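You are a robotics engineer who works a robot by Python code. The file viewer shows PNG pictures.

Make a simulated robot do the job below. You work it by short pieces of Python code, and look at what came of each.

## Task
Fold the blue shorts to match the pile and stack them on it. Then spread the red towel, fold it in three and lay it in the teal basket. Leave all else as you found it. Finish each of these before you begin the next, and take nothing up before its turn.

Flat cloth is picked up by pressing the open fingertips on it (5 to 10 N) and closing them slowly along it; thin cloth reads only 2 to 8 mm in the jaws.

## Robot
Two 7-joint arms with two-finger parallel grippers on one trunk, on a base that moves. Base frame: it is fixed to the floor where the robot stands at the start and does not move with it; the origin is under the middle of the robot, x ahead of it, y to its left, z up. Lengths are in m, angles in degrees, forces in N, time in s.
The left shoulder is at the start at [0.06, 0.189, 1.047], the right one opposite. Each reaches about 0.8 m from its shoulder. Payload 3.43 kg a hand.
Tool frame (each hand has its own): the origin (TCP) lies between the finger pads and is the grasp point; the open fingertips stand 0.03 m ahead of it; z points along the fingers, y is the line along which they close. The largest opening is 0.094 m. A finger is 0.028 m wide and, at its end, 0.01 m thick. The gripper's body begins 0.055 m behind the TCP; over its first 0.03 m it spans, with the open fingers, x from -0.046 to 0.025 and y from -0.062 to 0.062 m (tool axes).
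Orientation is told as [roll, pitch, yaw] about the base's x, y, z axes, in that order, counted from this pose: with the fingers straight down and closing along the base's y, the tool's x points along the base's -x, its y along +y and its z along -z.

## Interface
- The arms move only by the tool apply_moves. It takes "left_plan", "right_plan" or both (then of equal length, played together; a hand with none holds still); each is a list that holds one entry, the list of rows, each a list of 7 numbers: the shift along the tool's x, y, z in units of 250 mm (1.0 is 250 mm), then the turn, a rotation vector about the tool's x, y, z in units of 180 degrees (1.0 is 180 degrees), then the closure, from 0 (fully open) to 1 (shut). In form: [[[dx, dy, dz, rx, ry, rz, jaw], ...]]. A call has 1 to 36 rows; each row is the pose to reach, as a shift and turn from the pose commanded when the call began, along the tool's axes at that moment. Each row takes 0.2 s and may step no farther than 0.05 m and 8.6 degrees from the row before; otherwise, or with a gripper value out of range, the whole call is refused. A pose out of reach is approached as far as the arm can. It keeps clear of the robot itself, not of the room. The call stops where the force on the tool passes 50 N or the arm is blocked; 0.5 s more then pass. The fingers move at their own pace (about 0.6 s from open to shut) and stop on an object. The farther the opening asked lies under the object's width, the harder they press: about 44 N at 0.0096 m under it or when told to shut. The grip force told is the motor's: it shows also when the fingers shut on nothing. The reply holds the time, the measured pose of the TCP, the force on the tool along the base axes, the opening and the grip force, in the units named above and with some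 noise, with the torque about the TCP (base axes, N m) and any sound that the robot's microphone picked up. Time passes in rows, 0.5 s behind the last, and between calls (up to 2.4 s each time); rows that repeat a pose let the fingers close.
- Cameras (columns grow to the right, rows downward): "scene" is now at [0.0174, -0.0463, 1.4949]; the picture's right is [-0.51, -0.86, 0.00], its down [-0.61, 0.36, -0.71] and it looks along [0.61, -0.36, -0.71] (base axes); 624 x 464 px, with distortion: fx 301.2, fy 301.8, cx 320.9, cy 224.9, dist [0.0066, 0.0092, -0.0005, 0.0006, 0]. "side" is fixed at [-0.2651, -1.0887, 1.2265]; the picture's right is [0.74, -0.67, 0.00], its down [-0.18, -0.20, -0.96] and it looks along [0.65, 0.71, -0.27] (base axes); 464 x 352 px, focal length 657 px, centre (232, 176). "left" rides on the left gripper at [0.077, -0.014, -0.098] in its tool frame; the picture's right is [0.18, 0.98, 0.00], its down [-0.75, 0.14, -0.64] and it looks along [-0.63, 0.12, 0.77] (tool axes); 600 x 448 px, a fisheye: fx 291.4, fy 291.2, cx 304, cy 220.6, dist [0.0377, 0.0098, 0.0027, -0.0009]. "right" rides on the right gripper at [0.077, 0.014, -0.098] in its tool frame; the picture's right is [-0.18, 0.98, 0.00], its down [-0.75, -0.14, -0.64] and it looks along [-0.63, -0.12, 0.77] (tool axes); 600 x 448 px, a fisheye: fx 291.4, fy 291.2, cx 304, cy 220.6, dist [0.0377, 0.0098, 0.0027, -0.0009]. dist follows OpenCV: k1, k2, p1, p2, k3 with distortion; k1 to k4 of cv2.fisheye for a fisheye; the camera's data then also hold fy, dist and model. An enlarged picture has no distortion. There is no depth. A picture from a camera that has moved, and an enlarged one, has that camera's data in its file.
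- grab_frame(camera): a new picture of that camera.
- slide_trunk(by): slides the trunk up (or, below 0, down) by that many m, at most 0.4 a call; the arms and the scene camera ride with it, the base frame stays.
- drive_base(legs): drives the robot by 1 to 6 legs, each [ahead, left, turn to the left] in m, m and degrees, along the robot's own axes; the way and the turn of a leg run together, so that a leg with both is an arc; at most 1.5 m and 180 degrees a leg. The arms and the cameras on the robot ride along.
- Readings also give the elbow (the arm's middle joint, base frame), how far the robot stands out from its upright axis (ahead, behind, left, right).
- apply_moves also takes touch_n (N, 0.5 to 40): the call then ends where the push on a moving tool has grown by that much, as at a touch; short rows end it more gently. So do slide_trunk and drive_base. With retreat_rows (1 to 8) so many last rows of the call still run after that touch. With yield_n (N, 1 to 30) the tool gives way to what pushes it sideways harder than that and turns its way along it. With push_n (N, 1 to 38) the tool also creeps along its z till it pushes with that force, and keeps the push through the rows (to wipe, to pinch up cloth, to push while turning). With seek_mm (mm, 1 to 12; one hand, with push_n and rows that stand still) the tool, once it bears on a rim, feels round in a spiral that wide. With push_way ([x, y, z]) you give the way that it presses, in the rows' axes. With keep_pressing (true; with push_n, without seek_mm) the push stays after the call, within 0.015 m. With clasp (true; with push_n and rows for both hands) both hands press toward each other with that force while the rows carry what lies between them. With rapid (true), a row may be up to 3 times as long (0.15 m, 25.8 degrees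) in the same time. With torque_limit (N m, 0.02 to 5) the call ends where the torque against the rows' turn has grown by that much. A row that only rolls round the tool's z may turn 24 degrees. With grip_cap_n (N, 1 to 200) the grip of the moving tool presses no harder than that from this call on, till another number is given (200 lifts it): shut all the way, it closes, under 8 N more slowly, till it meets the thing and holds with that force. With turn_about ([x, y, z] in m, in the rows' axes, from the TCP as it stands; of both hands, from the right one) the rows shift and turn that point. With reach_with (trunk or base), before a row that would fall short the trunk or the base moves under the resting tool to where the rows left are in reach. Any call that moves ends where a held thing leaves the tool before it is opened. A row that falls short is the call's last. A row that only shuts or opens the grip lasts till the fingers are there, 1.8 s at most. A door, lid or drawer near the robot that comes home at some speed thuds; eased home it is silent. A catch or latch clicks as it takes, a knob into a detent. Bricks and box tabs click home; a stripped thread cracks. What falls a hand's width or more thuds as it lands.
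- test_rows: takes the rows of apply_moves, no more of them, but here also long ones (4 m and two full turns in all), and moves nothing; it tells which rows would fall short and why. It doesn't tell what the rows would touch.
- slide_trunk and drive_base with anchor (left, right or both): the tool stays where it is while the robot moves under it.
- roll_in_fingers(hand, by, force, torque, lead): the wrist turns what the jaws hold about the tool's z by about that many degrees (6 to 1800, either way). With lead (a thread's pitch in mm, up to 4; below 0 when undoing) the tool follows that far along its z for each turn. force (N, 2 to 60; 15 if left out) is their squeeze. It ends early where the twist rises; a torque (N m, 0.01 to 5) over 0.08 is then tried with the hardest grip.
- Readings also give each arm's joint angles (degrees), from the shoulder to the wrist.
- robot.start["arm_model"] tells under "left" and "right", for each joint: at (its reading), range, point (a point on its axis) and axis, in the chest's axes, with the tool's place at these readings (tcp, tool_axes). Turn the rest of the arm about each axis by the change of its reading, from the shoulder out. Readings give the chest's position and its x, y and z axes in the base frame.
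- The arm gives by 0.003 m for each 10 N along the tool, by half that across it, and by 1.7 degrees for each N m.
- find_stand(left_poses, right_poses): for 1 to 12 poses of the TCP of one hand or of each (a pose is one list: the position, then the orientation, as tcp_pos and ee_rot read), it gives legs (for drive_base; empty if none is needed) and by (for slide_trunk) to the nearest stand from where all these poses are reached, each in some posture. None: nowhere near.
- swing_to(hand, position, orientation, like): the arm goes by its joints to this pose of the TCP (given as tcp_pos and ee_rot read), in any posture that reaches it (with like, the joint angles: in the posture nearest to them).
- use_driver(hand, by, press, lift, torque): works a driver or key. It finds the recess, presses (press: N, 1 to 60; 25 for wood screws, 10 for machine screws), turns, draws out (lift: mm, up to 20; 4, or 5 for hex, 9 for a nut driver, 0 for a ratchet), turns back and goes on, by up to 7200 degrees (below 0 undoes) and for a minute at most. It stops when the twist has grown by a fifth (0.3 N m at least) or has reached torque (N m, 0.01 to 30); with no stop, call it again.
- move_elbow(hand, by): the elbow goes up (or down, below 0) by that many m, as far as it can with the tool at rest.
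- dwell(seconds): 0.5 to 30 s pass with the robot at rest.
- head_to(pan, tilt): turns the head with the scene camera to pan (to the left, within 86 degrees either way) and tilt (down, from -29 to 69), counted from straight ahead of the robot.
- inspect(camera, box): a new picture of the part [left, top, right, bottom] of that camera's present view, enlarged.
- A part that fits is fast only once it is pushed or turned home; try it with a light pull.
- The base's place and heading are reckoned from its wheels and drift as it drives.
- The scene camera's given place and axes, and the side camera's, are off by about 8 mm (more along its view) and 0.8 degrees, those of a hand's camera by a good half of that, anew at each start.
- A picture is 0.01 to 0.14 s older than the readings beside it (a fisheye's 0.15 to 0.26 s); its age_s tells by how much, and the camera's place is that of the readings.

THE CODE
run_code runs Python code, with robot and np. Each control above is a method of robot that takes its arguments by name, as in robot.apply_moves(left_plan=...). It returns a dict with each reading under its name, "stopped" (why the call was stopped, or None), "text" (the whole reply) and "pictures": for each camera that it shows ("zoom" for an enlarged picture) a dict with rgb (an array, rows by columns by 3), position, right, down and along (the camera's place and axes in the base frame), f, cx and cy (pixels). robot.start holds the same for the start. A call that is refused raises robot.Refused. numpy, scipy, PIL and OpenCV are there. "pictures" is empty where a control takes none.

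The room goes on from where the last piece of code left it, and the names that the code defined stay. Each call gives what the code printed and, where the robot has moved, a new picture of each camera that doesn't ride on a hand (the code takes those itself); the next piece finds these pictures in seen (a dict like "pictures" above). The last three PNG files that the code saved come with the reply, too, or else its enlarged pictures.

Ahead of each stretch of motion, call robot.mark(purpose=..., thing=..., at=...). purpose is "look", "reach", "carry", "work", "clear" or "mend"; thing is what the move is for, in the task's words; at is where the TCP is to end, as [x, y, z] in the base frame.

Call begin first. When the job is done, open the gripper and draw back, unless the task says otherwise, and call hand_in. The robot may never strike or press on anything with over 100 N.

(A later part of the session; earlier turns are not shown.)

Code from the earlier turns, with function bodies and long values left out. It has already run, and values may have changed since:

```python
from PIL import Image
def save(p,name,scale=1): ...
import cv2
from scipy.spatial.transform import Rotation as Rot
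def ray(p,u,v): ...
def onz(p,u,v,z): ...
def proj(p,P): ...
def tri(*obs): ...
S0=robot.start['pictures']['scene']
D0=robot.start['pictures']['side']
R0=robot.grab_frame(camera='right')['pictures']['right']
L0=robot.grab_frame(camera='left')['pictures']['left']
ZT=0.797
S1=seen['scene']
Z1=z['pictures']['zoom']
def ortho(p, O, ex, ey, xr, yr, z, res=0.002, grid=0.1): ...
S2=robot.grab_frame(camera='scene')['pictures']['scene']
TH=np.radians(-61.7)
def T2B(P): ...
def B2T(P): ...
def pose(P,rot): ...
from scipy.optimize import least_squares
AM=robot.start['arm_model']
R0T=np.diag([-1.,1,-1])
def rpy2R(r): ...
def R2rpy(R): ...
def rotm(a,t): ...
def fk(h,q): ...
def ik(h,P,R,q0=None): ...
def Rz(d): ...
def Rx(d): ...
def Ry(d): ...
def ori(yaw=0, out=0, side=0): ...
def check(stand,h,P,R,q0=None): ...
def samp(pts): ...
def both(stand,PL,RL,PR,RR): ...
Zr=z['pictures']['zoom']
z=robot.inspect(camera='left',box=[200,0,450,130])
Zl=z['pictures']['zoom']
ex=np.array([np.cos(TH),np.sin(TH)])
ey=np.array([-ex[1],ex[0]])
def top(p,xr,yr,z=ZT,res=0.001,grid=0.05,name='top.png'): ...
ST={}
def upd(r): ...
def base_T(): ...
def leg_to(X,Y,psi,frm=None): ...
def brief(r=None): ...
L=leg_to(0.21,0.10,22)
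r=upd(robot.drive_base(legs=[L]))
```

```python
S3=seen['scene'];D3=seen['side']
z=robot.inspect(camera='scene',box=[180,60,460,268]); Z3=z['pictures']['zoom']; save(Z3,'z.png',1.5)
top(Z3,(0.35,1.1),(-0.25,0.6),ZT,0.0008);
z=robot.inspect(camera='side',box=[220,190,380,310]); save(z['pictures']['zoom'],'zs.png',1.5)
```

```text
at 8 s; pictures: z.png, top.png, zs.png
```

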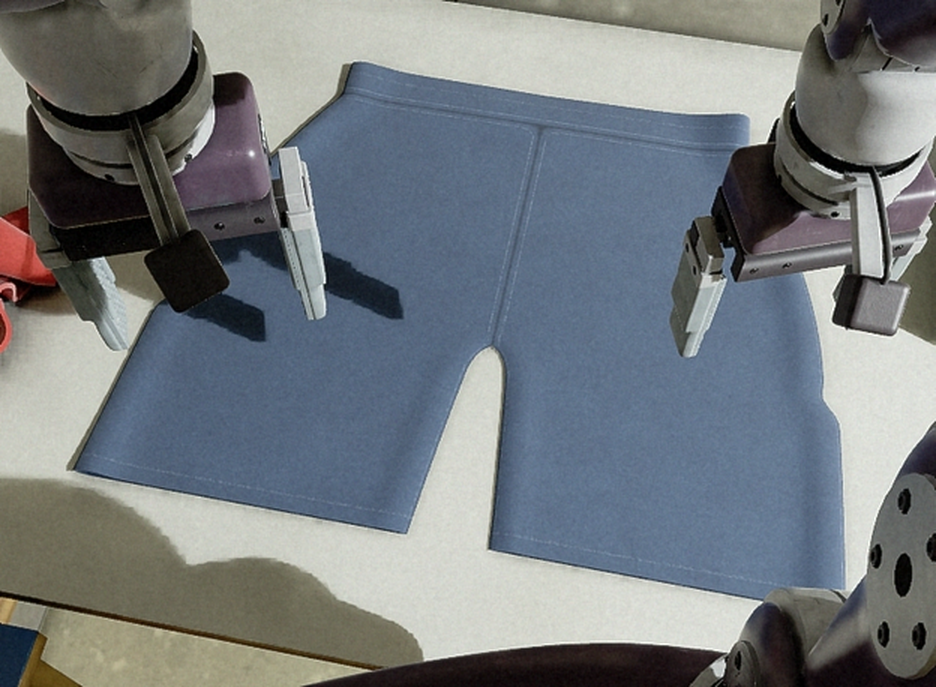

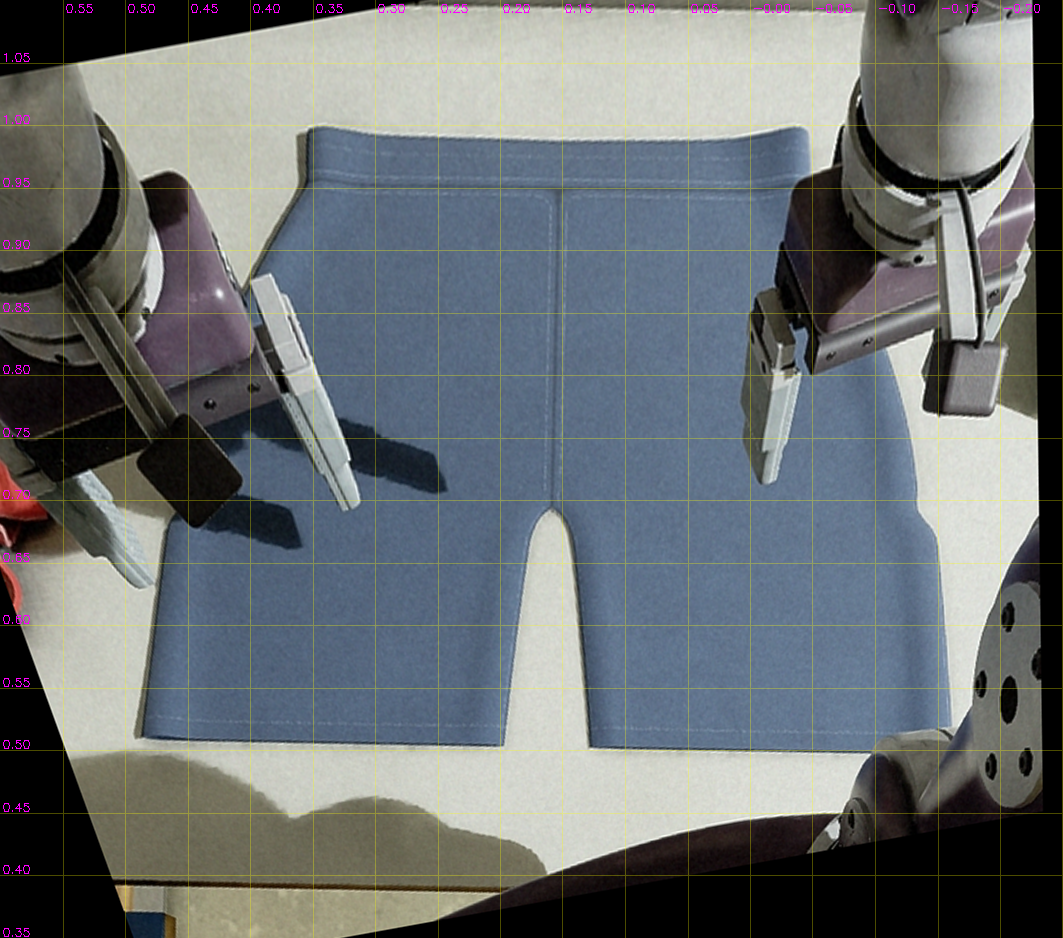

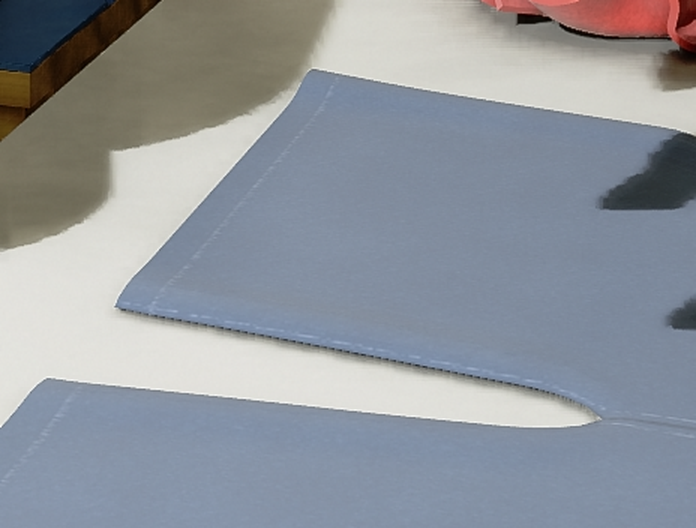

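```python
def local(stand,P): return (Rz(-stand[2])@(np.array(P)-[stand[0],stand[1],0])).round(3)
for st in [(0.32,0.14,22,1.147),(0.33,0.15,25,1.147),(0.34,0.14,22,1.147)]:
  for tilt in (15,20):
    both(st,[0.535,0.465,0.827],ori(0,0),[0.965,0.335,0.827],ori(0,tilt))
  both(st,[0.535,0.37,0.95],ori(0,0),[0.955,0.29,0.91],ori(0,25))
  print(local(st,[0.535-0.097,0.37,0.95]))
print()
for st in [(0.30,-0.27,30,1.147),(0.30,-0.32,30,1.147),(0.30,-0.32,38,1.147),(0.32,-0.34,35,1.147)]:
    both(st,[0.525,-0.13,0.83],ori(0,0,25),[0.96,-0.02,0.83],ori(0,20,30))
    both(st,[0.525,-0.16,0.86],ori(0,0,25),[0.96,-0.05,0.86],ori(0,20,30))
    print(local(st,[0.525-0.097,-0.17,0.95]))
```

```text
(0.32, 0.14, 22, 1.147) L [  7.  27.  46. 108.   2.  -1. -31.] 0.0 0.0 R [-15.  98. -12.  28. -11.  54.  42.] 1.0 0.3 gap 0.329
(0.32, 0.14, 22, 1.147) L [  7.  27.  46. 108.   2.  -1. -31.] 0.0 0.0 R [-16.  86.   1.  34. -17.  44.  49.] 0.0 0.0 gap 0.323
(0.32, 0.14, 22, 1.147) L [-14.   2.  37. 127.  -0.  15.  -8.] 0.0 0.0 R [-14.  55.  20.  56. -28.  32.  57.] 0.0 0.0 gap 0.269
[0.196 0.169 0.95 ]
(0.33, 0.15, 25, 1.147) L [  2.  25.  48. 108.   1.  -1. -29.] 0.0 0.0 R [-11.  80.   6.  40. -13.  43.  45.] 0.0 0.0 gap 0.328
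(0.33, 0.15, 25, 1.147) L [  2.  25.  48. 108.   1.  -1. -29.] 0.0 0.0 R [-12.  75.  11.  44. -21.  36.  53.] 0.0 0.0 gap 0.322
(0.33, 0.15, 25, 1.147) L [-19.   2.  37. 127.  -0.  15.  -6.] 0.0 0.0 R [-10.  48.  27.  60. -31.  28.  61.] 0.0 0.0 gap 0.269
[0.191 0.154 0.95 ]
(0.34, 0.14, 22, 1.147) L [  9.  24.  50. 109.   1.  -3. -32.] 0.0 0.0 R [-16.  84.   2.  36. -13.  46.  46.] 0.0 0.0 gap 0.334
(0.34, 0.14, 22, 1.147) L [  9.  24.  50. 109.   1.  -3. -32.] 0.0 0.0 R [-17.  78.   8.  41. -20.  39.  53.] 0.0 0.0 gap 0.327
(0.34, 0.14, 22, 1.147) L [-13.  -1.  38. 130.  -0.  12.  -9.] 0.0 0.0 R [-15.  50.  25.  59. -31.  29.  62.] 0.0 0.0 gap 0.274
[0.177 0.177 0.95 ]

(0.3, -0.27, 30, 1.147) L [-58.  23.  61.  87. -47.  31.  73.] 0.0 0.0 R [-3. 69. 29. 32. 38. 20.  6.] 0.0 0.0 gap 0.14
(0.3, -0.27, 30, 1.147) L [-62.  22.  53.  92. -40.  34.  70.] 0.0 0.0 R [-0. 58. 37. 37. 44. 20. -3.] 0.0 0.0 gap 0.13
[0.161 0.023 0.95 ]
(0.3, -0.32, 30, 1.147) L [-49.  19.  65.  89. -58.  28.  75.] 0.0 0.0 R [-7. 85.  8. 32. 25. 23. 22.] 0.0 0.0 gap 0.155
(0.3, -0.32, 30, 1.147) L [-54.  15.  62.  91. -47.  32.  68.] 0.0 0.0 R [-5. 69. 22. 37. 33. 21. 12.] 0.0 0.0 gap 0.152
[0.186 0.066 0.95 ]
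(0.3, -0.32, 38, 1.147) L [-54.  21.  65.  82. -54.  30.  67.] 0.0 0.0 R [ 2. 71. 27. 33. 34. 18. 12.] 0.0 0.0 gap 0.164
(0.3, -0.32, 38, 1.147) L [-59.  19.  58.  88. -47.  33.  64.] 0.0 0.0 R [ 4. 58. 37. 37. 40. 18.  4.] 0.0 0.0 gap 0.154
[0.193 0.039 0.95 ]
(0.32, -0.34, 35, 1.147) L [-49.  14.  73.  85. -60.  28.  72.] 0.0 0.0 R [-5. 74. 21. 35. 29. 17. 20.] 0.0 0.0 gap 0.175
(0.32, -0.34, 35, 1.147) L [-55.  12.  65.  92. -52.  30.  69.] 0.0 0.0 R [-2. 60. 34. 37. 35. 17. 12.] 0.0 0.0 gap 0.168
[0.186 0.077 0.95 ]
at 8 s; pictures: none, as the robot has not moved
```

```python
from scipy.spatial.transform import Slerp
from scipy.interpolate import PchipInterpolator
RTB=Rz(np.degrees(TH))
def cur(h):
    return B2T(np.array(ST[h+'_tcp_pos'])),RTB.T@rpy2R(ST[h+'_ee_rot'])
JAW={'left':0.0,'right':0.0}
def jw(o): return float(np.clip(1-o/0.094,0,1))
def plan(W,step=0.04,astep=7.5,smooth=True,minrows=1,ease=True):
    # W: {hand:[(P,R,opening or None),...]} same count of waypoints for both hands; returns absolute poses per row
    hs=list(W);n=len(W[hs[0]]);K={}
    for h in hs:
        P,R=cur(h);Ps=[P];Rs=[R];Js=[JAW[h]]
        for p,r,o in W[h]:
            Ps.append(Ps[-1] if p is None else np.array(p,float));Rs.append(Rs[-1] if r is None else r);Js.append(Js[-1] if o is None else jw(o))
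        K[h]=(np.array(Ps),Rot.from_matrix(np.array(Rs)),np.array(Js))
    d=np.zeros(n)
    for h in hs:
        Ps,Rs,Js=K[h]
        d=np.maximum(d,np.maximum(np.linalg.norm(np.diff(Ps,axis=0),axis=1)/step,np.degrees((Rs[:-1].inv()*Rs[1:]).magnitude())/astep))
    d=np.maximum(d,0.3);t=np.r_[0,np.cumsum(d)]
    N=max(minrows,int(np.ceil(t[-1])))
    while True:
        u=np.arange(0,N+1)/N
        if ease and N>3: u=0.6*u+0.4*(0.5-0.5*np.cos(np.pi*u))
        tt=np.clip(u*t[-1],0,t[-1]);out={};ok=True
        for h in hs:
            Ps,Rs,Js=K[h]
            P=PchipInterpolator(t,Ps)(tt) if smooth and n>1 else np.stack([np.interp(tt,t,Ps[:,i]) for i in range(3)],1)
            R=Slerp(t,Rs)(tt);J=np.interp(tt,t,Js)
            if np.linalg.norm(np.diff(P,axis=0),axis=1).max()>min(0.048,step*1.25) or np.degrees((R[:-1].inv()*R[1:]).magnitude()).max()>8.3: ok=False
            out[h]=[(P[i],R[i].as_matrix(),J[i]) for i in range(1,N+1)]
        if ok: return out
        N+=1
def rows_of(h,poses):
    P0,R0_=cur(h);rows=[]
    for P,R,J in poses:
        rows.append([float(x) for x in np.r_[R0_.T@(P-P0)/0.25,Rot.from_matrix(R0_.T@R).as_rotvec()/np.pi,np.clip(J,0,1)]])
    return rows
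def run(out,test=False,quiet=False,**kw):
    n=len(next(iter(out.values())))
    if test:
        a={h+'_plan':[rows_of(h,out[h][:36])] for h in out}
        print(n,'rows;',robot.test_rows(**a)['text']);return
    for i in range(0,n,36):
        a={h+'_plan':[rows_of(h,out[h][i:i+36])] for h in out}
        r=upd(robot.apply_moves(**a,**kw))
        for h in out: JAW[h]=out[h][min(n,i+36)-1][2]
        if r['stopped']: break
    if not quiet: brief()
    return r
def go(W,test=False,step=0.04,astep=7.5,smooth=True,minrows=1,ease=True,**kw):
    return run(plan(W,step,astep,smooth,minrows,ease),test=test,**kw)
def mark(purpose,thing,P): robot.mark(purpose=purpose,thing=thing,at=[float(x) for x in T2B(P).round(3)])
def grab(c): 
    p=robot.grab_frame(camera=c)['pictures'][c];return p
def zoom(c,box): return robot.inspect(camera=c,box=[int(b) for b in box])['pictures']['zoom']
mark('reach','blue shorts',[0.535,0.468,0.9])
upd(robot.drive_base(legs=[leg_to(0.33,0.15,25)]));brief()
W={'left':[([0.535,0.468,0.89],ori(0,0),0.05)],'right':[([0.945,0.335,0.89],ori(0,17),0.05)]}
go(W,test=True)
```

```text
t=9.6 stop=None base=[ 0.332  0.146 25.   ] chest=1.147
 left P=[0.6197 0.3521 1.1282] rot=[-0.2 -0.2 25.1] F=[-0.1 -0.   0. ] open=0.0940 grip=0.1 q=[-23.8, 8.1, -4.2, 120.8, 0.1, 54.9, 23.8]
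 right P=[0.7349 0.0541 1.0604] rot=[ 0.3 -0.1 24.8] F=[0.2 0.1 0. ] open=0.0940 grip=0.0 q=[14.6, 0.6, 12.3, 127.3, 0.6, 39.6, -14.8]
10 rows; every row is in reach
at 10 s; pictures: scene, side
```

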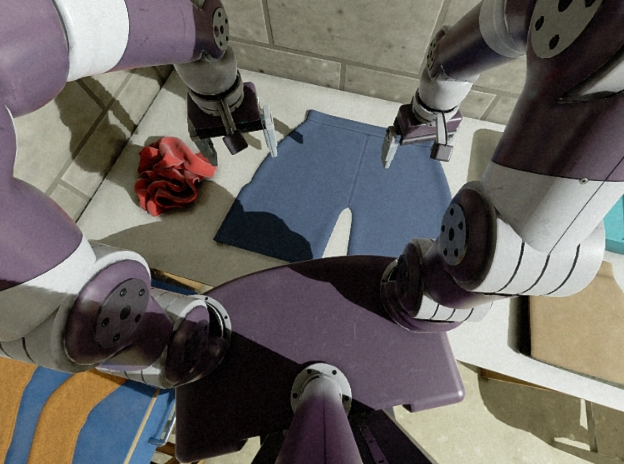

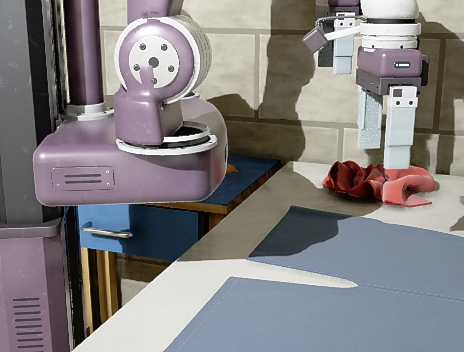

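```python
S4=seen['scene']
print(B2T(onz(S4,214.5,241,ZT)),B2T(onz(S4,310,110,ZT+0.008)),B2T(onz(S4,349,207,ZT)))
mark('reach','blue shorts',[0.535,0.468,0.88])
W={'left':[([0.535,0.468,0.88],ori(0,0),0.05)],'right':[([0.945,0.335,0.88],ori(0,17),0.05)]}
go(W)
def hand_top(h,xr,yr,z=None,res=0.0004,name=None,marks=()):
    p=grab(h);z=ZT if z is None else z
    im=ortho(p,(0,0),ex,ey,xr,yr,z,res,0.02)
    for m in marks: cv2.drawMarker(im,(int((yr[1]-m[1])/res),int((xr[1]-m[0])/res)),(255,0,0),0,14,1)
    return p,im
pl,il=hand_top('left',(0.44,0.66),(0.36,0.58));pr,ir=hand_top('right',(0.86,1.08),(0.23,0.45))
n=min(il.shape[0],ir.shape[0])
Image.fromarray(np.hstack([il[:n],ir[:n]])).save('h.png')
Image.fromarray(np.hstack([pl['rgb'],pr['rgb']]).astype(np.uint8)).save('hh.png')
```

```text
[0.50605661 0.47863817 0.797     ] [0.98706075 0.34868751 0.805     ] [0.69589513 0.15391073 0.797     ]
t=13.2 stop=None base=[ 0.332  0.146 25.   ] chest=1.147
 left P=[0.5335 0.4675 0.8807] rot=[-0.1  0.1 -0.2] F=[-0.1 -0.  -0.3] open=0.0494 grip=0.0 q=[3.3, 29.3, 21.9, 129.1, 1.0, -0.3, -29.5]
 right P=[0.9437 0.3349 0.8826] rot=[ -0.1 -17.1   0.3] F=[0.4 0.3 0.1] open=0.0498 grip=0.0 q=[-13.5, 64.2, 7.5, 59.5, -18.0, 36.4, 51.6]
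at 13 s; pictures: scene, side, h.png, hh.png
```

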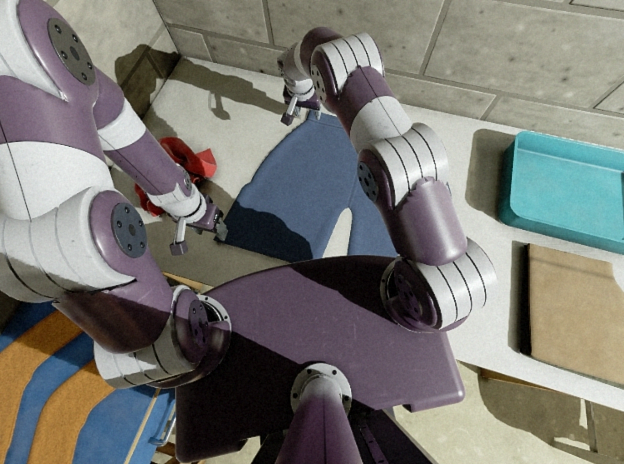

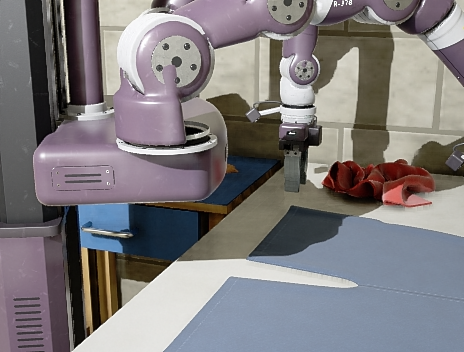

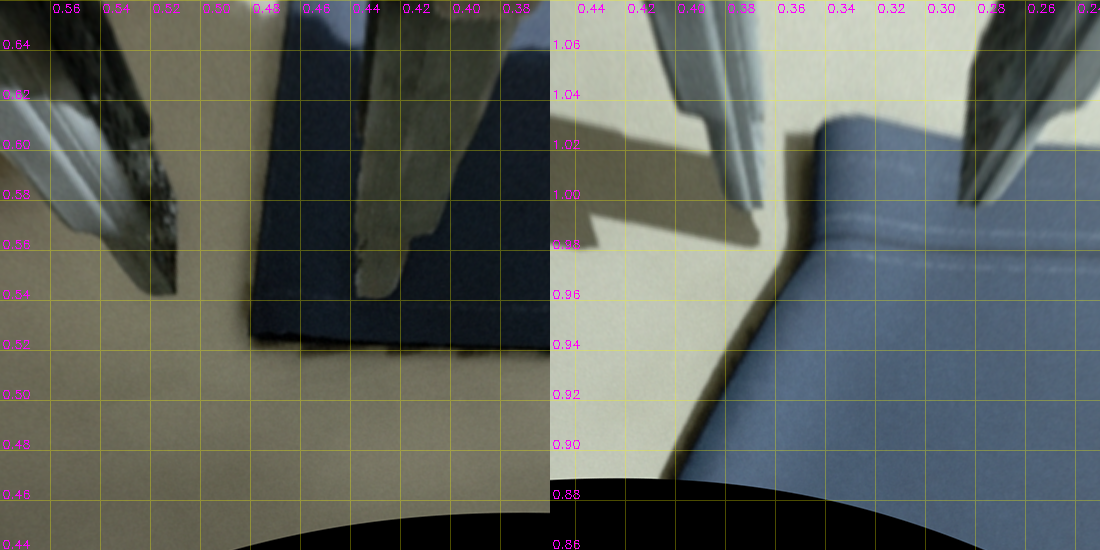

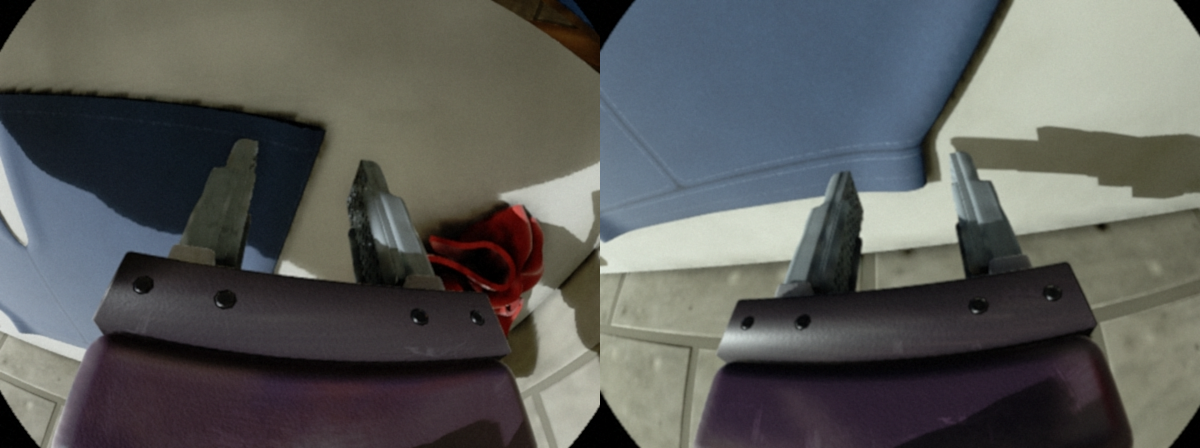

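```python
S5=seen['scene']
def toolpt(h,p): 
    return np.array(ST[h+'_tcp_pos'])+rpy2R(ST[h+'_ee_rot'])@np.array(p)
for h,p in(('left',pl),('right',pr)):
    o=ST[h+'_opening']/2
    print(h,proj(p,[toolpt(h,[0.014,-o,0.03]),toolpt(h,[0.014,o,0.03]),toolpt(h,[-0.014,-o,0.03]),toolpt(h,[-0.014,o,0.03])]).round(1))
a=cv2.resize(pl['rgb'][100:260,200:420].astype(np.uint8),None,fx=4,fy=4,interpolation=cv2.INTER_CUBIC)
b=cv2.resize(pr['rgb'][100:260,200:420].astype(np.uint8),None,fx=4,fy=4,interpolation=cv2.INTER_CUBIC)
Image.fromarray(np.vstack([a,b])).save('h.png')
X,res=tri((pl,325,128),(S4,214.5,241));print('HL',B2T(X),res)
X,res=tri((pl,325,128),(S4,214.5,241),(D0,290,206));print('HL',B2T(X),res)
X,res=tri((pr,82,187),(Z3,541/1.5,127/1.5));print('seam T',B2T(X),res)
X,res=tri((pr,323,143),(Z3,345/1.5,92/1.5));print('band corner',B2T(X),res)
X,res=tri((pl,26,245),(S4,349,207),(D0,358,285));print('crotch',B2T(X),res)
X,res=tri((S4,349,207),(D0,358,285));print('crotch',B2T(X),res)
```

```text
left [[258.  146.8]
 [357.2 163.5]
 [253.  193.8]
 [342.7 207.3]]
right [[249.1 161.6]
 [348.8 144.8]
 [263.6 205.5]
 [353.9 191.9]]
HL [0.50795786 0.47279259 0.8208    ] [0.0079 0.0079]
HL [0.51588879 0.47908468 0.802     ] [0.0063 0.0108 0.0047]
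seam T [0.95148924 0.15242887 0.807     ] [0.0101 0.0101]
band corner [0.95796828 0.34860469 0.8098    ] [0.0101 0.0101]
crotch [0.70268839 0.15566979 0.7991    ] [0.0007 0.0073 0.0077]
crotch [0.70297284 0.15619807 0.7986    ] [0.0075 0.0075]
at 13 s; pictures: h.png
```

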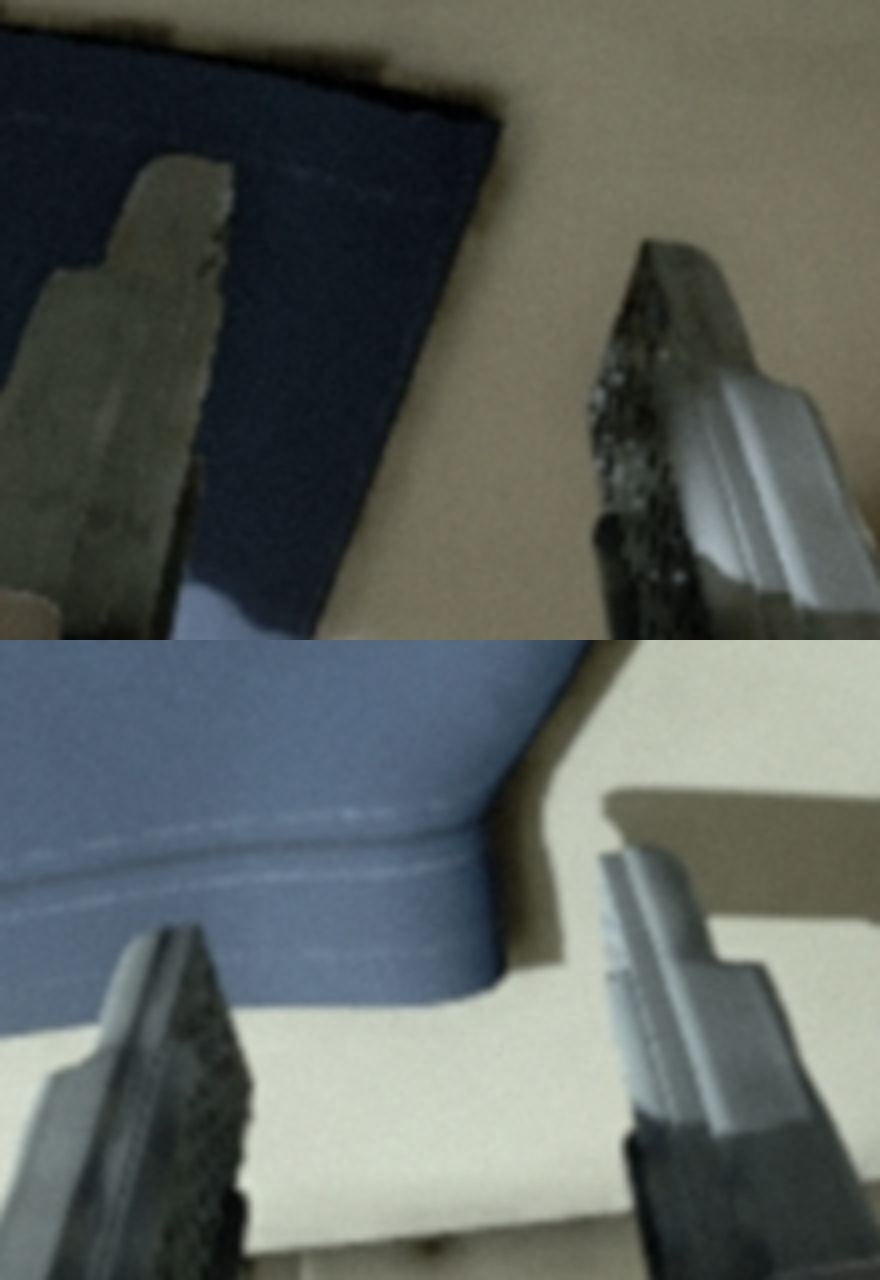

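```python
HC={'left':(2,-4.5),'right':(1,9.3)}
def fixcam(p,h):
    p=dict(p);du,dv=HC[h];m=np.array({'left':[[0.18,0.98,0],[-0.75,0.14,-0.64]],'right':[[-0.18,0.98,0],[-0.75,-0.14,-0.64]]}[h])
    R=rpy2R(ST[h+'_ee_rot']);p['position']=np.array(p['position'])-R@(m[0]*du+m[1]*dv)*0.145/291*0.85
    return p
def grab(c):
    p=robot.grab_frame(camera=c)['pictures'][c]
    return fixcam(p,c) if c in HC else p
def zoom(c,box):
    p=robot.inspect(camera=c,box=[int(b) for b in box])['pictures']['zoom']
    return fixcam(p,c) if c in HC else p
def hands(name='hh.png',hs=('left','right')):
    ps=[grab(h) for h in hs];Image.fromarray(np.hstack([p['rgb'] for p in ps]).astype(np.uint8)).save(name);return ps
def still(hs,jaws,**kw):
    a={h+'_plan':[[[0,0,0,0,0,0,float(j)] for j in (jaws[h] if isinstance(jaws,dict) else jaws)]] for h in hs}
    r=upd(robot.apply_moves(**a,**kw))
    for h in hs: JAW[h]=(jaws[h] if isinstance(jaws,dict) else jaws)[-1]
    brief();return r
mark('reach','blue shorts',[0.546,0.460,0.83])
W={'left':[([0.546,0.460,0.846],ori(0,0),0.05)],'right':[([0.967,0.328,0.848],ori(0,17),0.05)]}
go(W,step=0.02)
r=still(('left','right'),[jw(0.05)]*10,push_n=7)
print(r['text'][-400:])
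hands();
```

```text
t=14.3 stop=None base=[ 0.332  0.146 25.   ] chest=1.147
 left P=[0.5449 0.4603 0.8464] rot=[ 0.  -0.2  0.3] F=[ 0.  -0.1 -0.1] open=0.0494 grip=0.1 q=[0.8, 35.7, 24.5, 124.1, -1.2, -4.5, -24.3]
 right P=[0.9671 0.3279 0.8485] rot=[ -0.1 -17.   -0.2] F=[0.2 0.4 0.1] open=0.0498 grip=0.0 q=[-11.4, 73.3, 5.0, 51.0, -16.6, 38.0, 48.6]
t=16.5 stop=None base=[ 0.332  0.146 25.   ] chest=1.147
 left P=[0.5456 0.4602 0.833 ] rot=[-0.2 -0.2  0.3] F=[-0.6  0.6  8.1] open=0.0492 grip=0.0 q=[0.8, 38.3, 25.2, 122.1, -2.8, -5.7, -22.8]
 right P=[0.969  0.328  0.8425] rot=[ -0.4 -16.9  -0.2] F=[-2.2  0.7  5.9] open=0.0498 grip=0.0 q=[-11.3, 75.7, 4.1, 48.6, -16.4, 39.2, 48.2]
 a turn about the tool's z of: [310.0, -360.0]
right joints allow a turn about the tool's z of: [120.0, -220.0]
trunk travel left (down, up): [-0.719, 0.271]
robot x, y, heading: [0.2864, -0.2231, -36.7]
stands out: [0.68, 0.26, 0.26, 0.27]
chest position: [0.2893, -0.2218, 1.1465]
chest axes: [[0.8021, -0.5972, -0.0007], [0.5972, 0.8021, -0.0006], [0.0009, 0.0, 1.0]]
head pan, tilt: [-10.1, 68.8]
at 17 s; pictures: scene, side, hh.png
```

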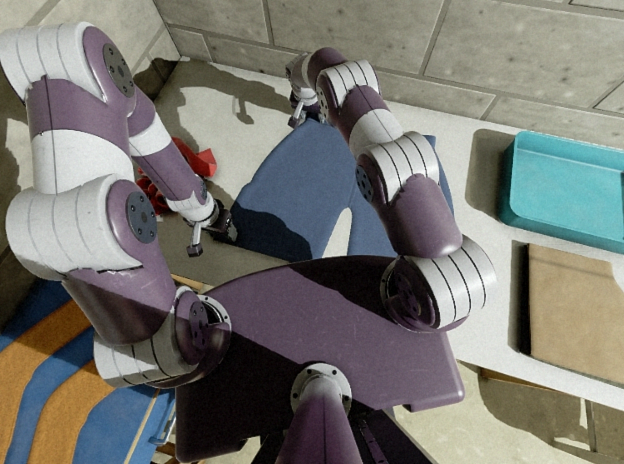

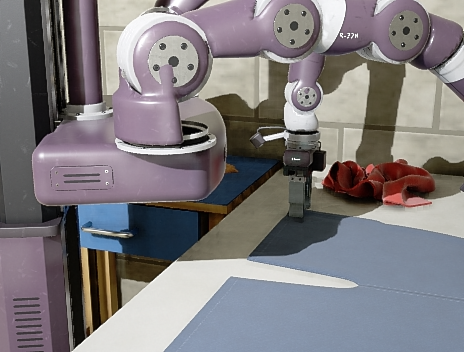

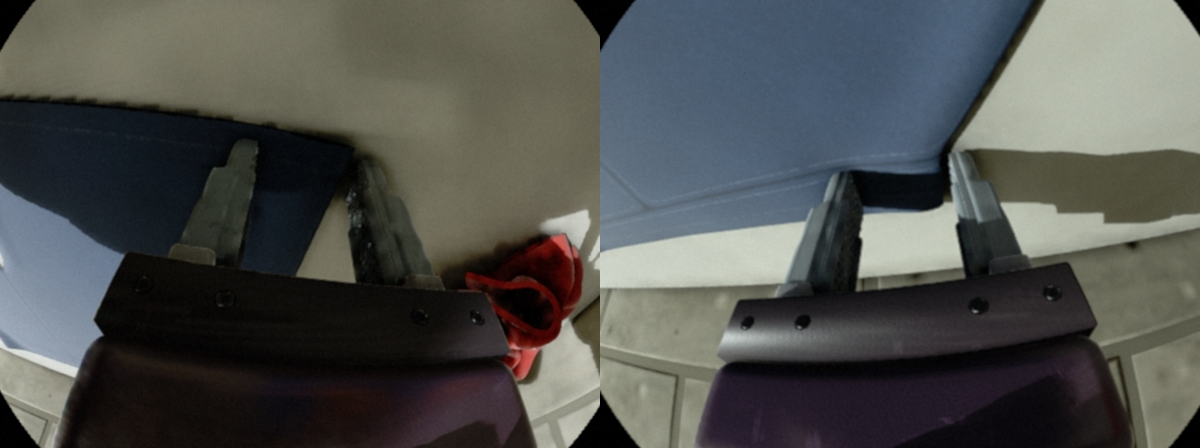

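```python
mark('work','blue shorts',[0.546,0.460,0.833])
js=[jw(o) for o in np.arange(0.046,0.0135,-0.004)]+[1.0]*4
r=still(('left','right'),js,push_n=7)
hands();
```

```text
t=24.8 stop=stopped in row 8 (left hand): the held thing left the tool; the commanded pose is now the measured one base=[ 0.332  0.146 25.   ] chest=1.146
 left P=[0.5463 0.4603 0.8343] rot=[-0.1 -0.3  0.1] F=[ 0.9 -0.4  1.5] open=0.0175 grip=0.9 q=[0.7, 37.0, 26.6, 121.6, -1.9, -5.5, -23.8]
 right P=[0.9694 0.3276 0.8435] rot=[  0.  -16.9  -0.1] F=[-0.7 -0.1  1.7] open=0.0179 grip=1.3 q=[-11.2, 74.5, 4.8, 49.6, -16.2, 38.3, 48.0]
at 25 s; pictures: scene, side, hh.png
```

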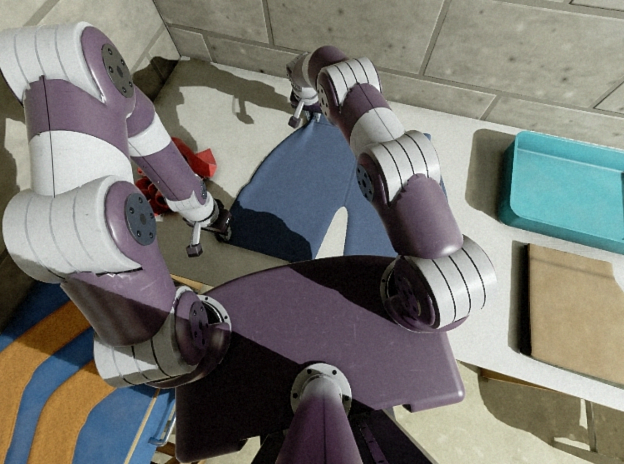

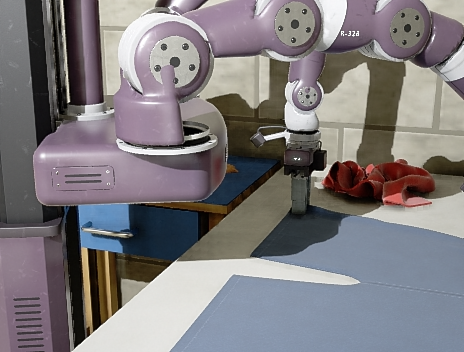

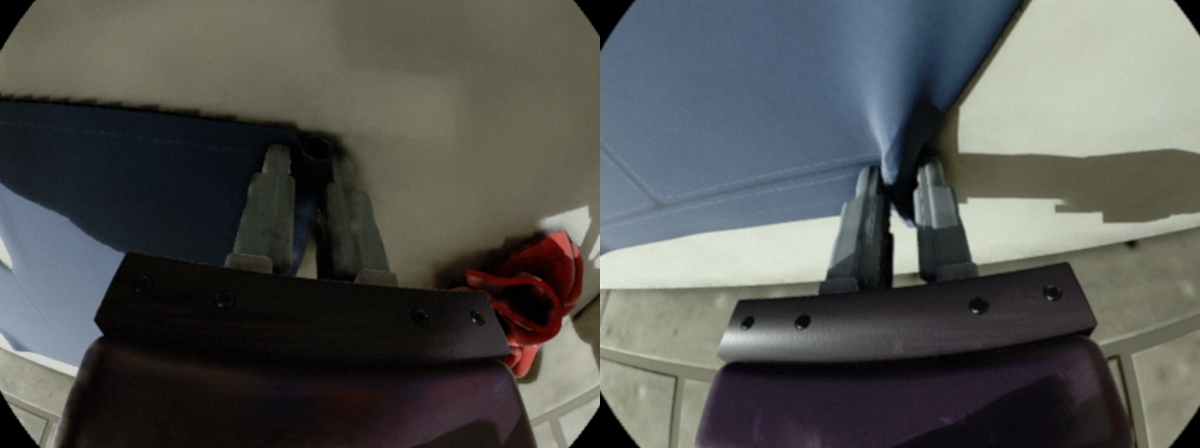

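```python
r=still(('left','right'),[1.0,1.0],push_n=6)
a=zoom('left',[220,90,400,270]);b=zoom('right',[210,90,390,270])
Image.fromarray(np.hstack([a['rgb'],b['rgb']]).astype(np.uint8)).save('hh.png')
```

```text
t=25.8 stop=None base=[ 0.332  0.146 25.   ] chest=1.147
 left P=[0.5465 0.4602 0.8349] rot=[-0.1 -0.5  0.1] F=[ 2.4 -1.9  6.7] open=0.0034 grip=44.1 q=[0.8, 37.1, 26.5, 121.6, -3.1, -5.6, -22.7]
 right P=[0.9693 0.3272 0.8435] rot=[ -0.1 -16.8  -0.1] F=[-2.4 -0.3  5.1] open=0.0051 grip=43.7 q=[-11.2, 75.0, 4.5, 49.1, -16.0, 38.8, 47.7]
at 26 s; pictures: scene, side, hh.png
```

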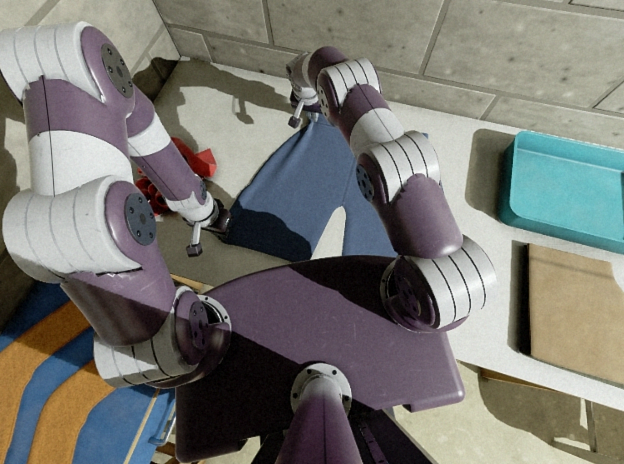

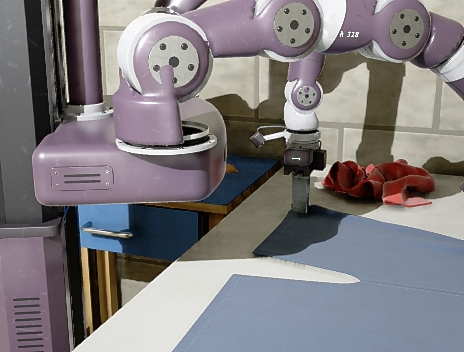

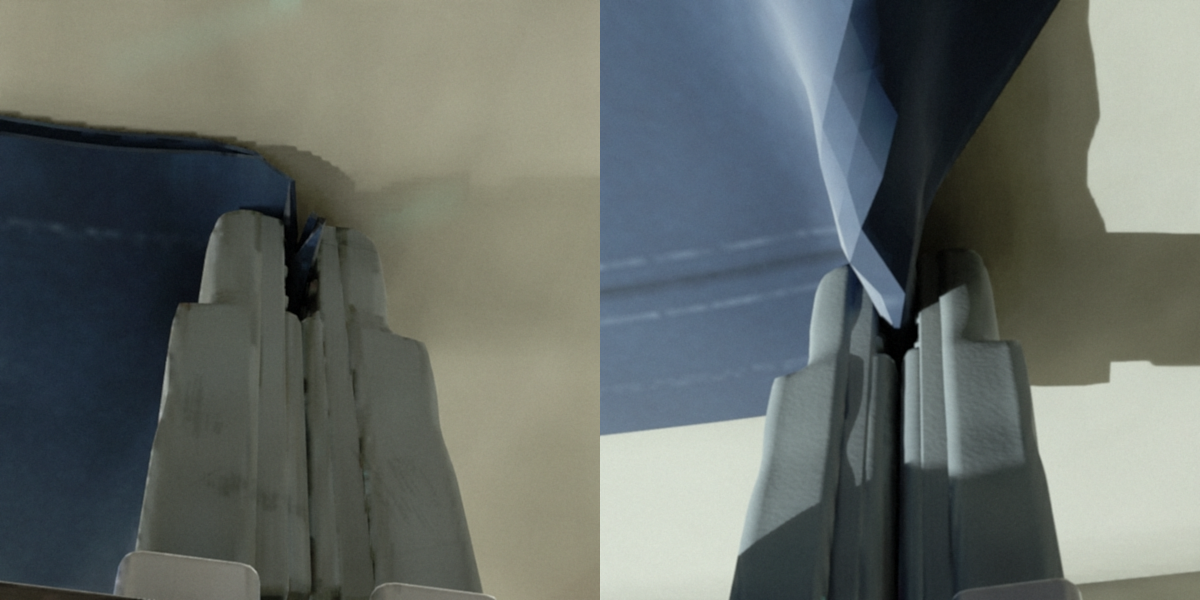

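```python
mark('work','blue shorts',[0.546,0.36,0.995])
W={'left':[([0.546,0.44,0.90],None,0),([0.546,0.36,0.995],None,0)],'right':[([0.968,0.318,0.875],None,0),([0.966,0.288,0.92],None,0)]}
go(W,step=0.022)
hands();
```

```text
t=28.0 stop=None base=[ 0.332  0.146 25.   ] chest=1.148
 left P=[0.5463 0.3595 0.9935] rot=[-0.2 -0.3  0. ] F=[ 0.5 -0.1 -0.6] open=0.0032 grip=44.3 q=[-21.5, 9.4, 10.7, 140.1, 0.6, 19.4, -4.0]
 right P=[0.9669 0.2877 0.9165] rot=[  0.  -16.8  -0.1] F=[-1.1  0.6 -0.5] open=0.0051 grip=43.9 q=[-7.9, 57.5, 10.4, 62.1, -15.4, 36.7, 44.3]
at 28 s; pictures: scene, side, hh.png
```

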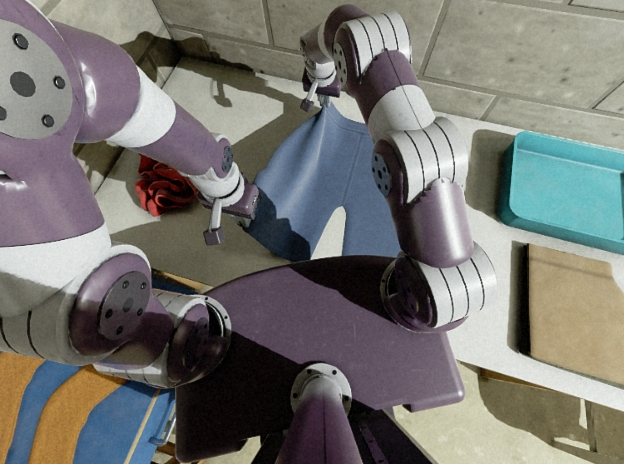

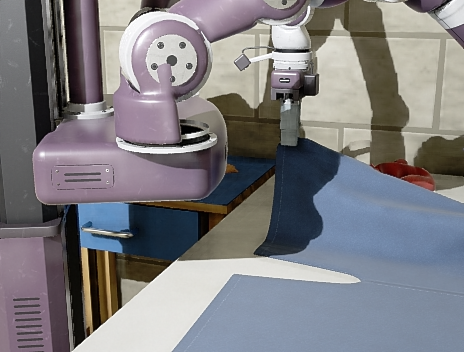

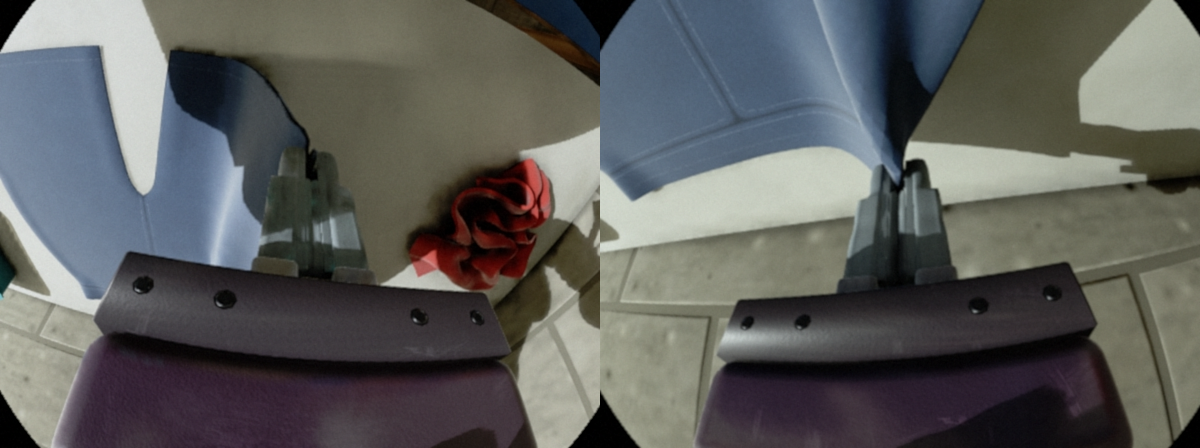

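```python
b=base_T()
mark('work','blue shorts',[0.546,0.12,0.995])
upd(robot.drive_base(legs=[leg_to(b[0],b[1]-0.24,b[2])]));brief()
hands();
```

```text
t=30.7 stop=None base=[ 0.332 -0.084 25.2  ] chest=1.148
 left P=[0.5428 0.1241 0.9931] rot=[-0.2 -0.3  0.4] F=[ 0.4 -0.2 -0.8] open=0.0032 grip=43.5 q=[-21.5, 9.5, 10.8, 140.1, 0.6, 19.2, -4.1]
 right P=[0.964  0.055  0.9175] rot=[ -0.  -16.9   0.3] F=[-0.7  0.7 -0.1] open=0.0051 grip=43.6 q=[-7.9, 57.3, 10.5, 62.2, -15.4, 36.6, 44.3]
at 31 s; pictures: scene, side, hh.png
```

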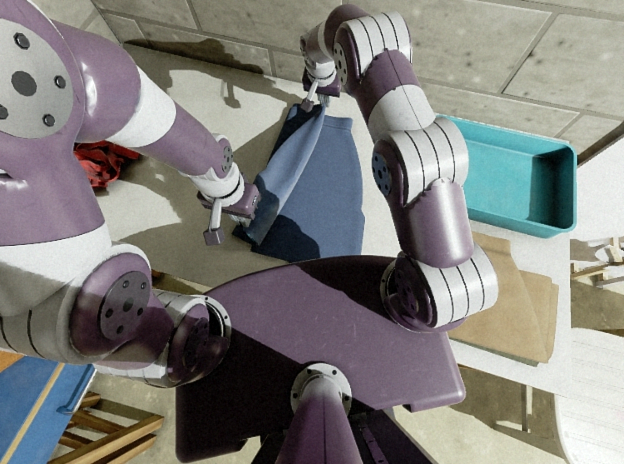

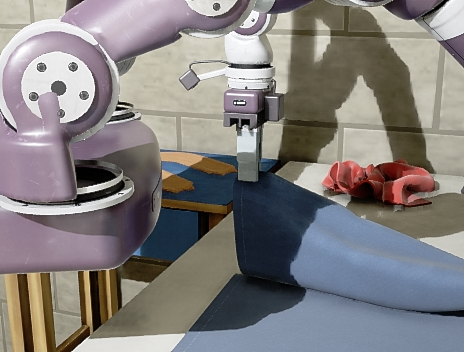

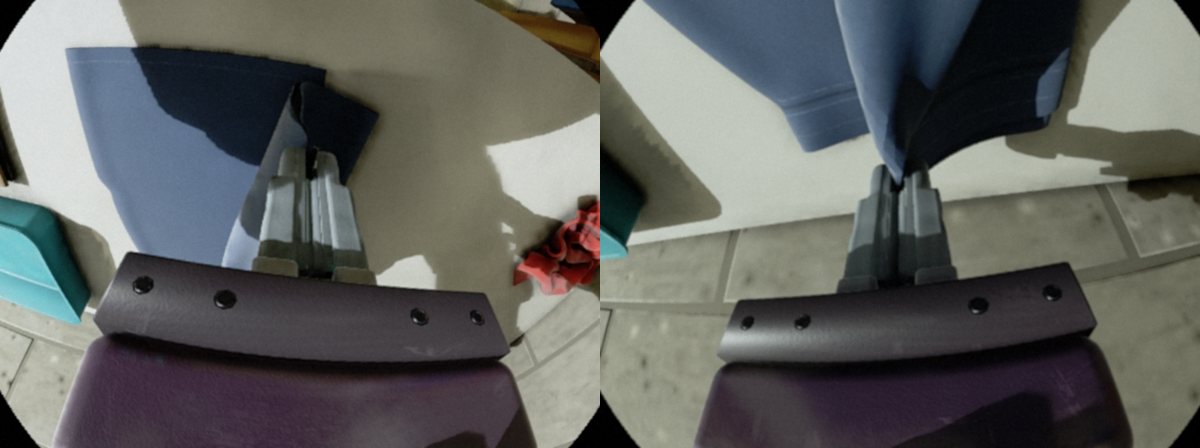

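```python
ZT=0.801
pl,pr=grab('left'),grab('right');S6=seen['scene']
a=top(pl,(0.42,1.05),(-0.22,0.32),ZT+0.004,0.001,name=None);b=top(S6,(0.42,1.05),(-0.22,0.32),ZT+0.004,0.001,name=None);c=top(pr,(0.42,1.05),(-0.22,0.32),ZT+0.008,0.001,name=None)
Image.fromarray(np.hstack([a,b,c])).save('top.png')
for st in [(0.32,-0.25,33,1.147),(0.31,-0.28,33,1.147),(0.32,-0.28,36,1.147),(0.30,-0.26,30,1.147)]:
    both(st,[0.543,0.06,1.0],ori(0,0,15),[0.964,0.02,0.89],ori(0,20,30))
    both(st,[0.54,-0.12,0.835],ori(0,-10,25),[0.964,0.0,0.84],ori(0,20,30))
    both(st,[0.54,-0.16,0.86],ori(0,-10,25),[0.964,-0.04,0.86],ori(0,20,30))
    print(local(st,[0.54-0.08,-0.19,0.95]))
```

```text
(0.32, -0.25, 33, 1.147) L [-20.  -2.  38. 113. -30.  30.  12.] 0.0 0.0 R [-2. 55. 33. 43. 36. 18.  9.] 0.0 0.0 gap 0.271
(0.32, -0.25, 33, 1.147) L [-58.  35.  43.  90. -31.  36.  56.] 0.0 0.0 R [-1. 59. 41. 33. 43. 17.  0.] 0.0 0.0 gap 0.118
(0.32, -0.25, 33, 1.147) L [-64.  35.  37.  92. -24.  41.  55.] 0.0 0.0 R [  3.  48.  51.  36.  51.  18. -10.] 0.0 0.0 gap 0.11
[ 0.15  -0.026  0.95 ]
(0.31, -0.28, 33, 1.147) L [-14.   1.  37. 110. -29.  30.   6.] 0.0 0.0 R [-4. 66. 19. 42. 28. 21. 19.] 0.0 0.0 gap 0.279
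(0.31, -0.28, 33, 1.147) L [-53.  34.  46.  89. -34.  36.  55.] 0.0 0.0 R [-3. 69. 27. 34. 35. 19. 11.] 0.0 0.0 gap 0.125
(0.31, -0.28, 33, 1.147) L [-59.  34.  39.  92. -28.  40.  54.] 0.0 0.0 R [ 1. 56. 40. 36. 43. 19. -0.] 0.0 0.0 gap 0.117
[ 0.175 -0.006  0.95 ]
(0.32, -0.28, 36, 1.147) L [-17.   1.  37. 109. -29.  30.   6.] 0.0 0.0 R [-2. 59. 28. 44. 32. 18. 15.] 0.0 0.0 gap 0.281
(0.32, -0.28, 36, 1.147) L [-56.  33.  46.  89. -35.  36.  55.] 0.0 0.0 R [ 0. 61. 38. 33. 39. 17.  7.] 0.0 0.0 gap 0.13
(0.32, -0.28, 36, 1.147) L [-62.  33.  39.  92. -28.  39.  53.] 0.0 0.0 R [ 4. 50. 48. 37. 48. 17. -5.] 0.0 0.0 gap 0.121
[ 0.166 -0.009  0.95 ]
(0.3, -0.26, 30, 1.147) L [-16.   0.  37. 111. -29.  31.  11.] 0.0 0.0 R [-5. 68. 17. 41. 29. 23. 17.] 0.0 0.0 gap 0.271
(0.3, -0.26, 30, 1.147) L [-54.  36.  43.  89. -31.  37.  55.] 0.0 0.0 R [-4. 72. 23. 34. 35. 21.  9.] 0.0 0.0 gap 0.115
(0.3, -0.26, 30, 1.147) L [-59.  36.  37.  91. -25.  41.  54.] 0.0 0.0 R [ 0. 60. 35. 38. 44. 20. -2.] 0.0 0.0 gap 0.106
[ 0.174 -0.019  0.95 ]
at 31 s; pictures: top.png
```

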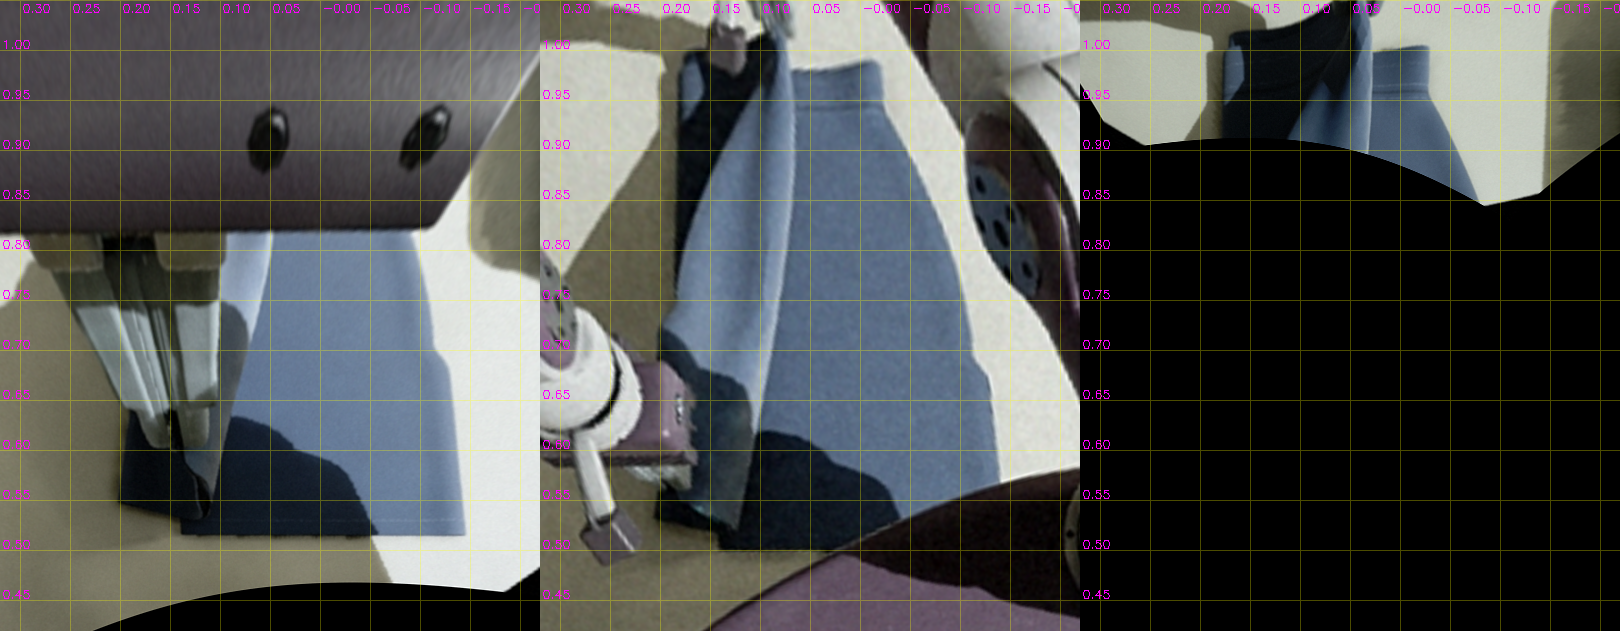

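```python
st=(0.31,-0.305,35,1.147)
both(st,[0.543,0.07,1.0],ori(0,0,12),[0.964,0.025,0.89],ori(0,20,30))
both(st,[0.54,-0.12,0.835],ori(0,0,20),[0.966,0.0,0.84],ori(0,20,30))
both(st,[0.54,-0.16,0.86],ori(0,0,20),[0.964,-0.04,0.86],ori(0,20,30))
W={'left':[([0.541,0.07,1.005],ori(0,0,12),0)],'right':[([0.962,0.022,0.888],ori(0,20,30),0)]}
go(W,test=True,step=0.02,astep=5)
```

```text
(0.31, -0.305, 35, 1.147) L [ -9.   7.  33. 107. -22.  30.  -8.] 0.0 0.0 R [-5. 71. 12. 41. 22. 22. 27.] 0.0 0.0 gap 0.301
(0.31, -0.305, 35, 1.147) L [-49.  17.  66.  85. -50.  26.  62.] 0.0 0.0 R [-2. 73. 20. 36. 30. 19. 17.] 0.0 0.0 gap 0.167
(0.31, -0.305, 35, 1.147) L [-56.  17.  58.  90. -42.  29.  61.] 0.0 0.0 R [ 1. 59. 36. 36. 39. 18.  5.] 0.0 0.0 gap 0.154
7 rows; every row is in reach
at 31 s; pictures: scene, side
```

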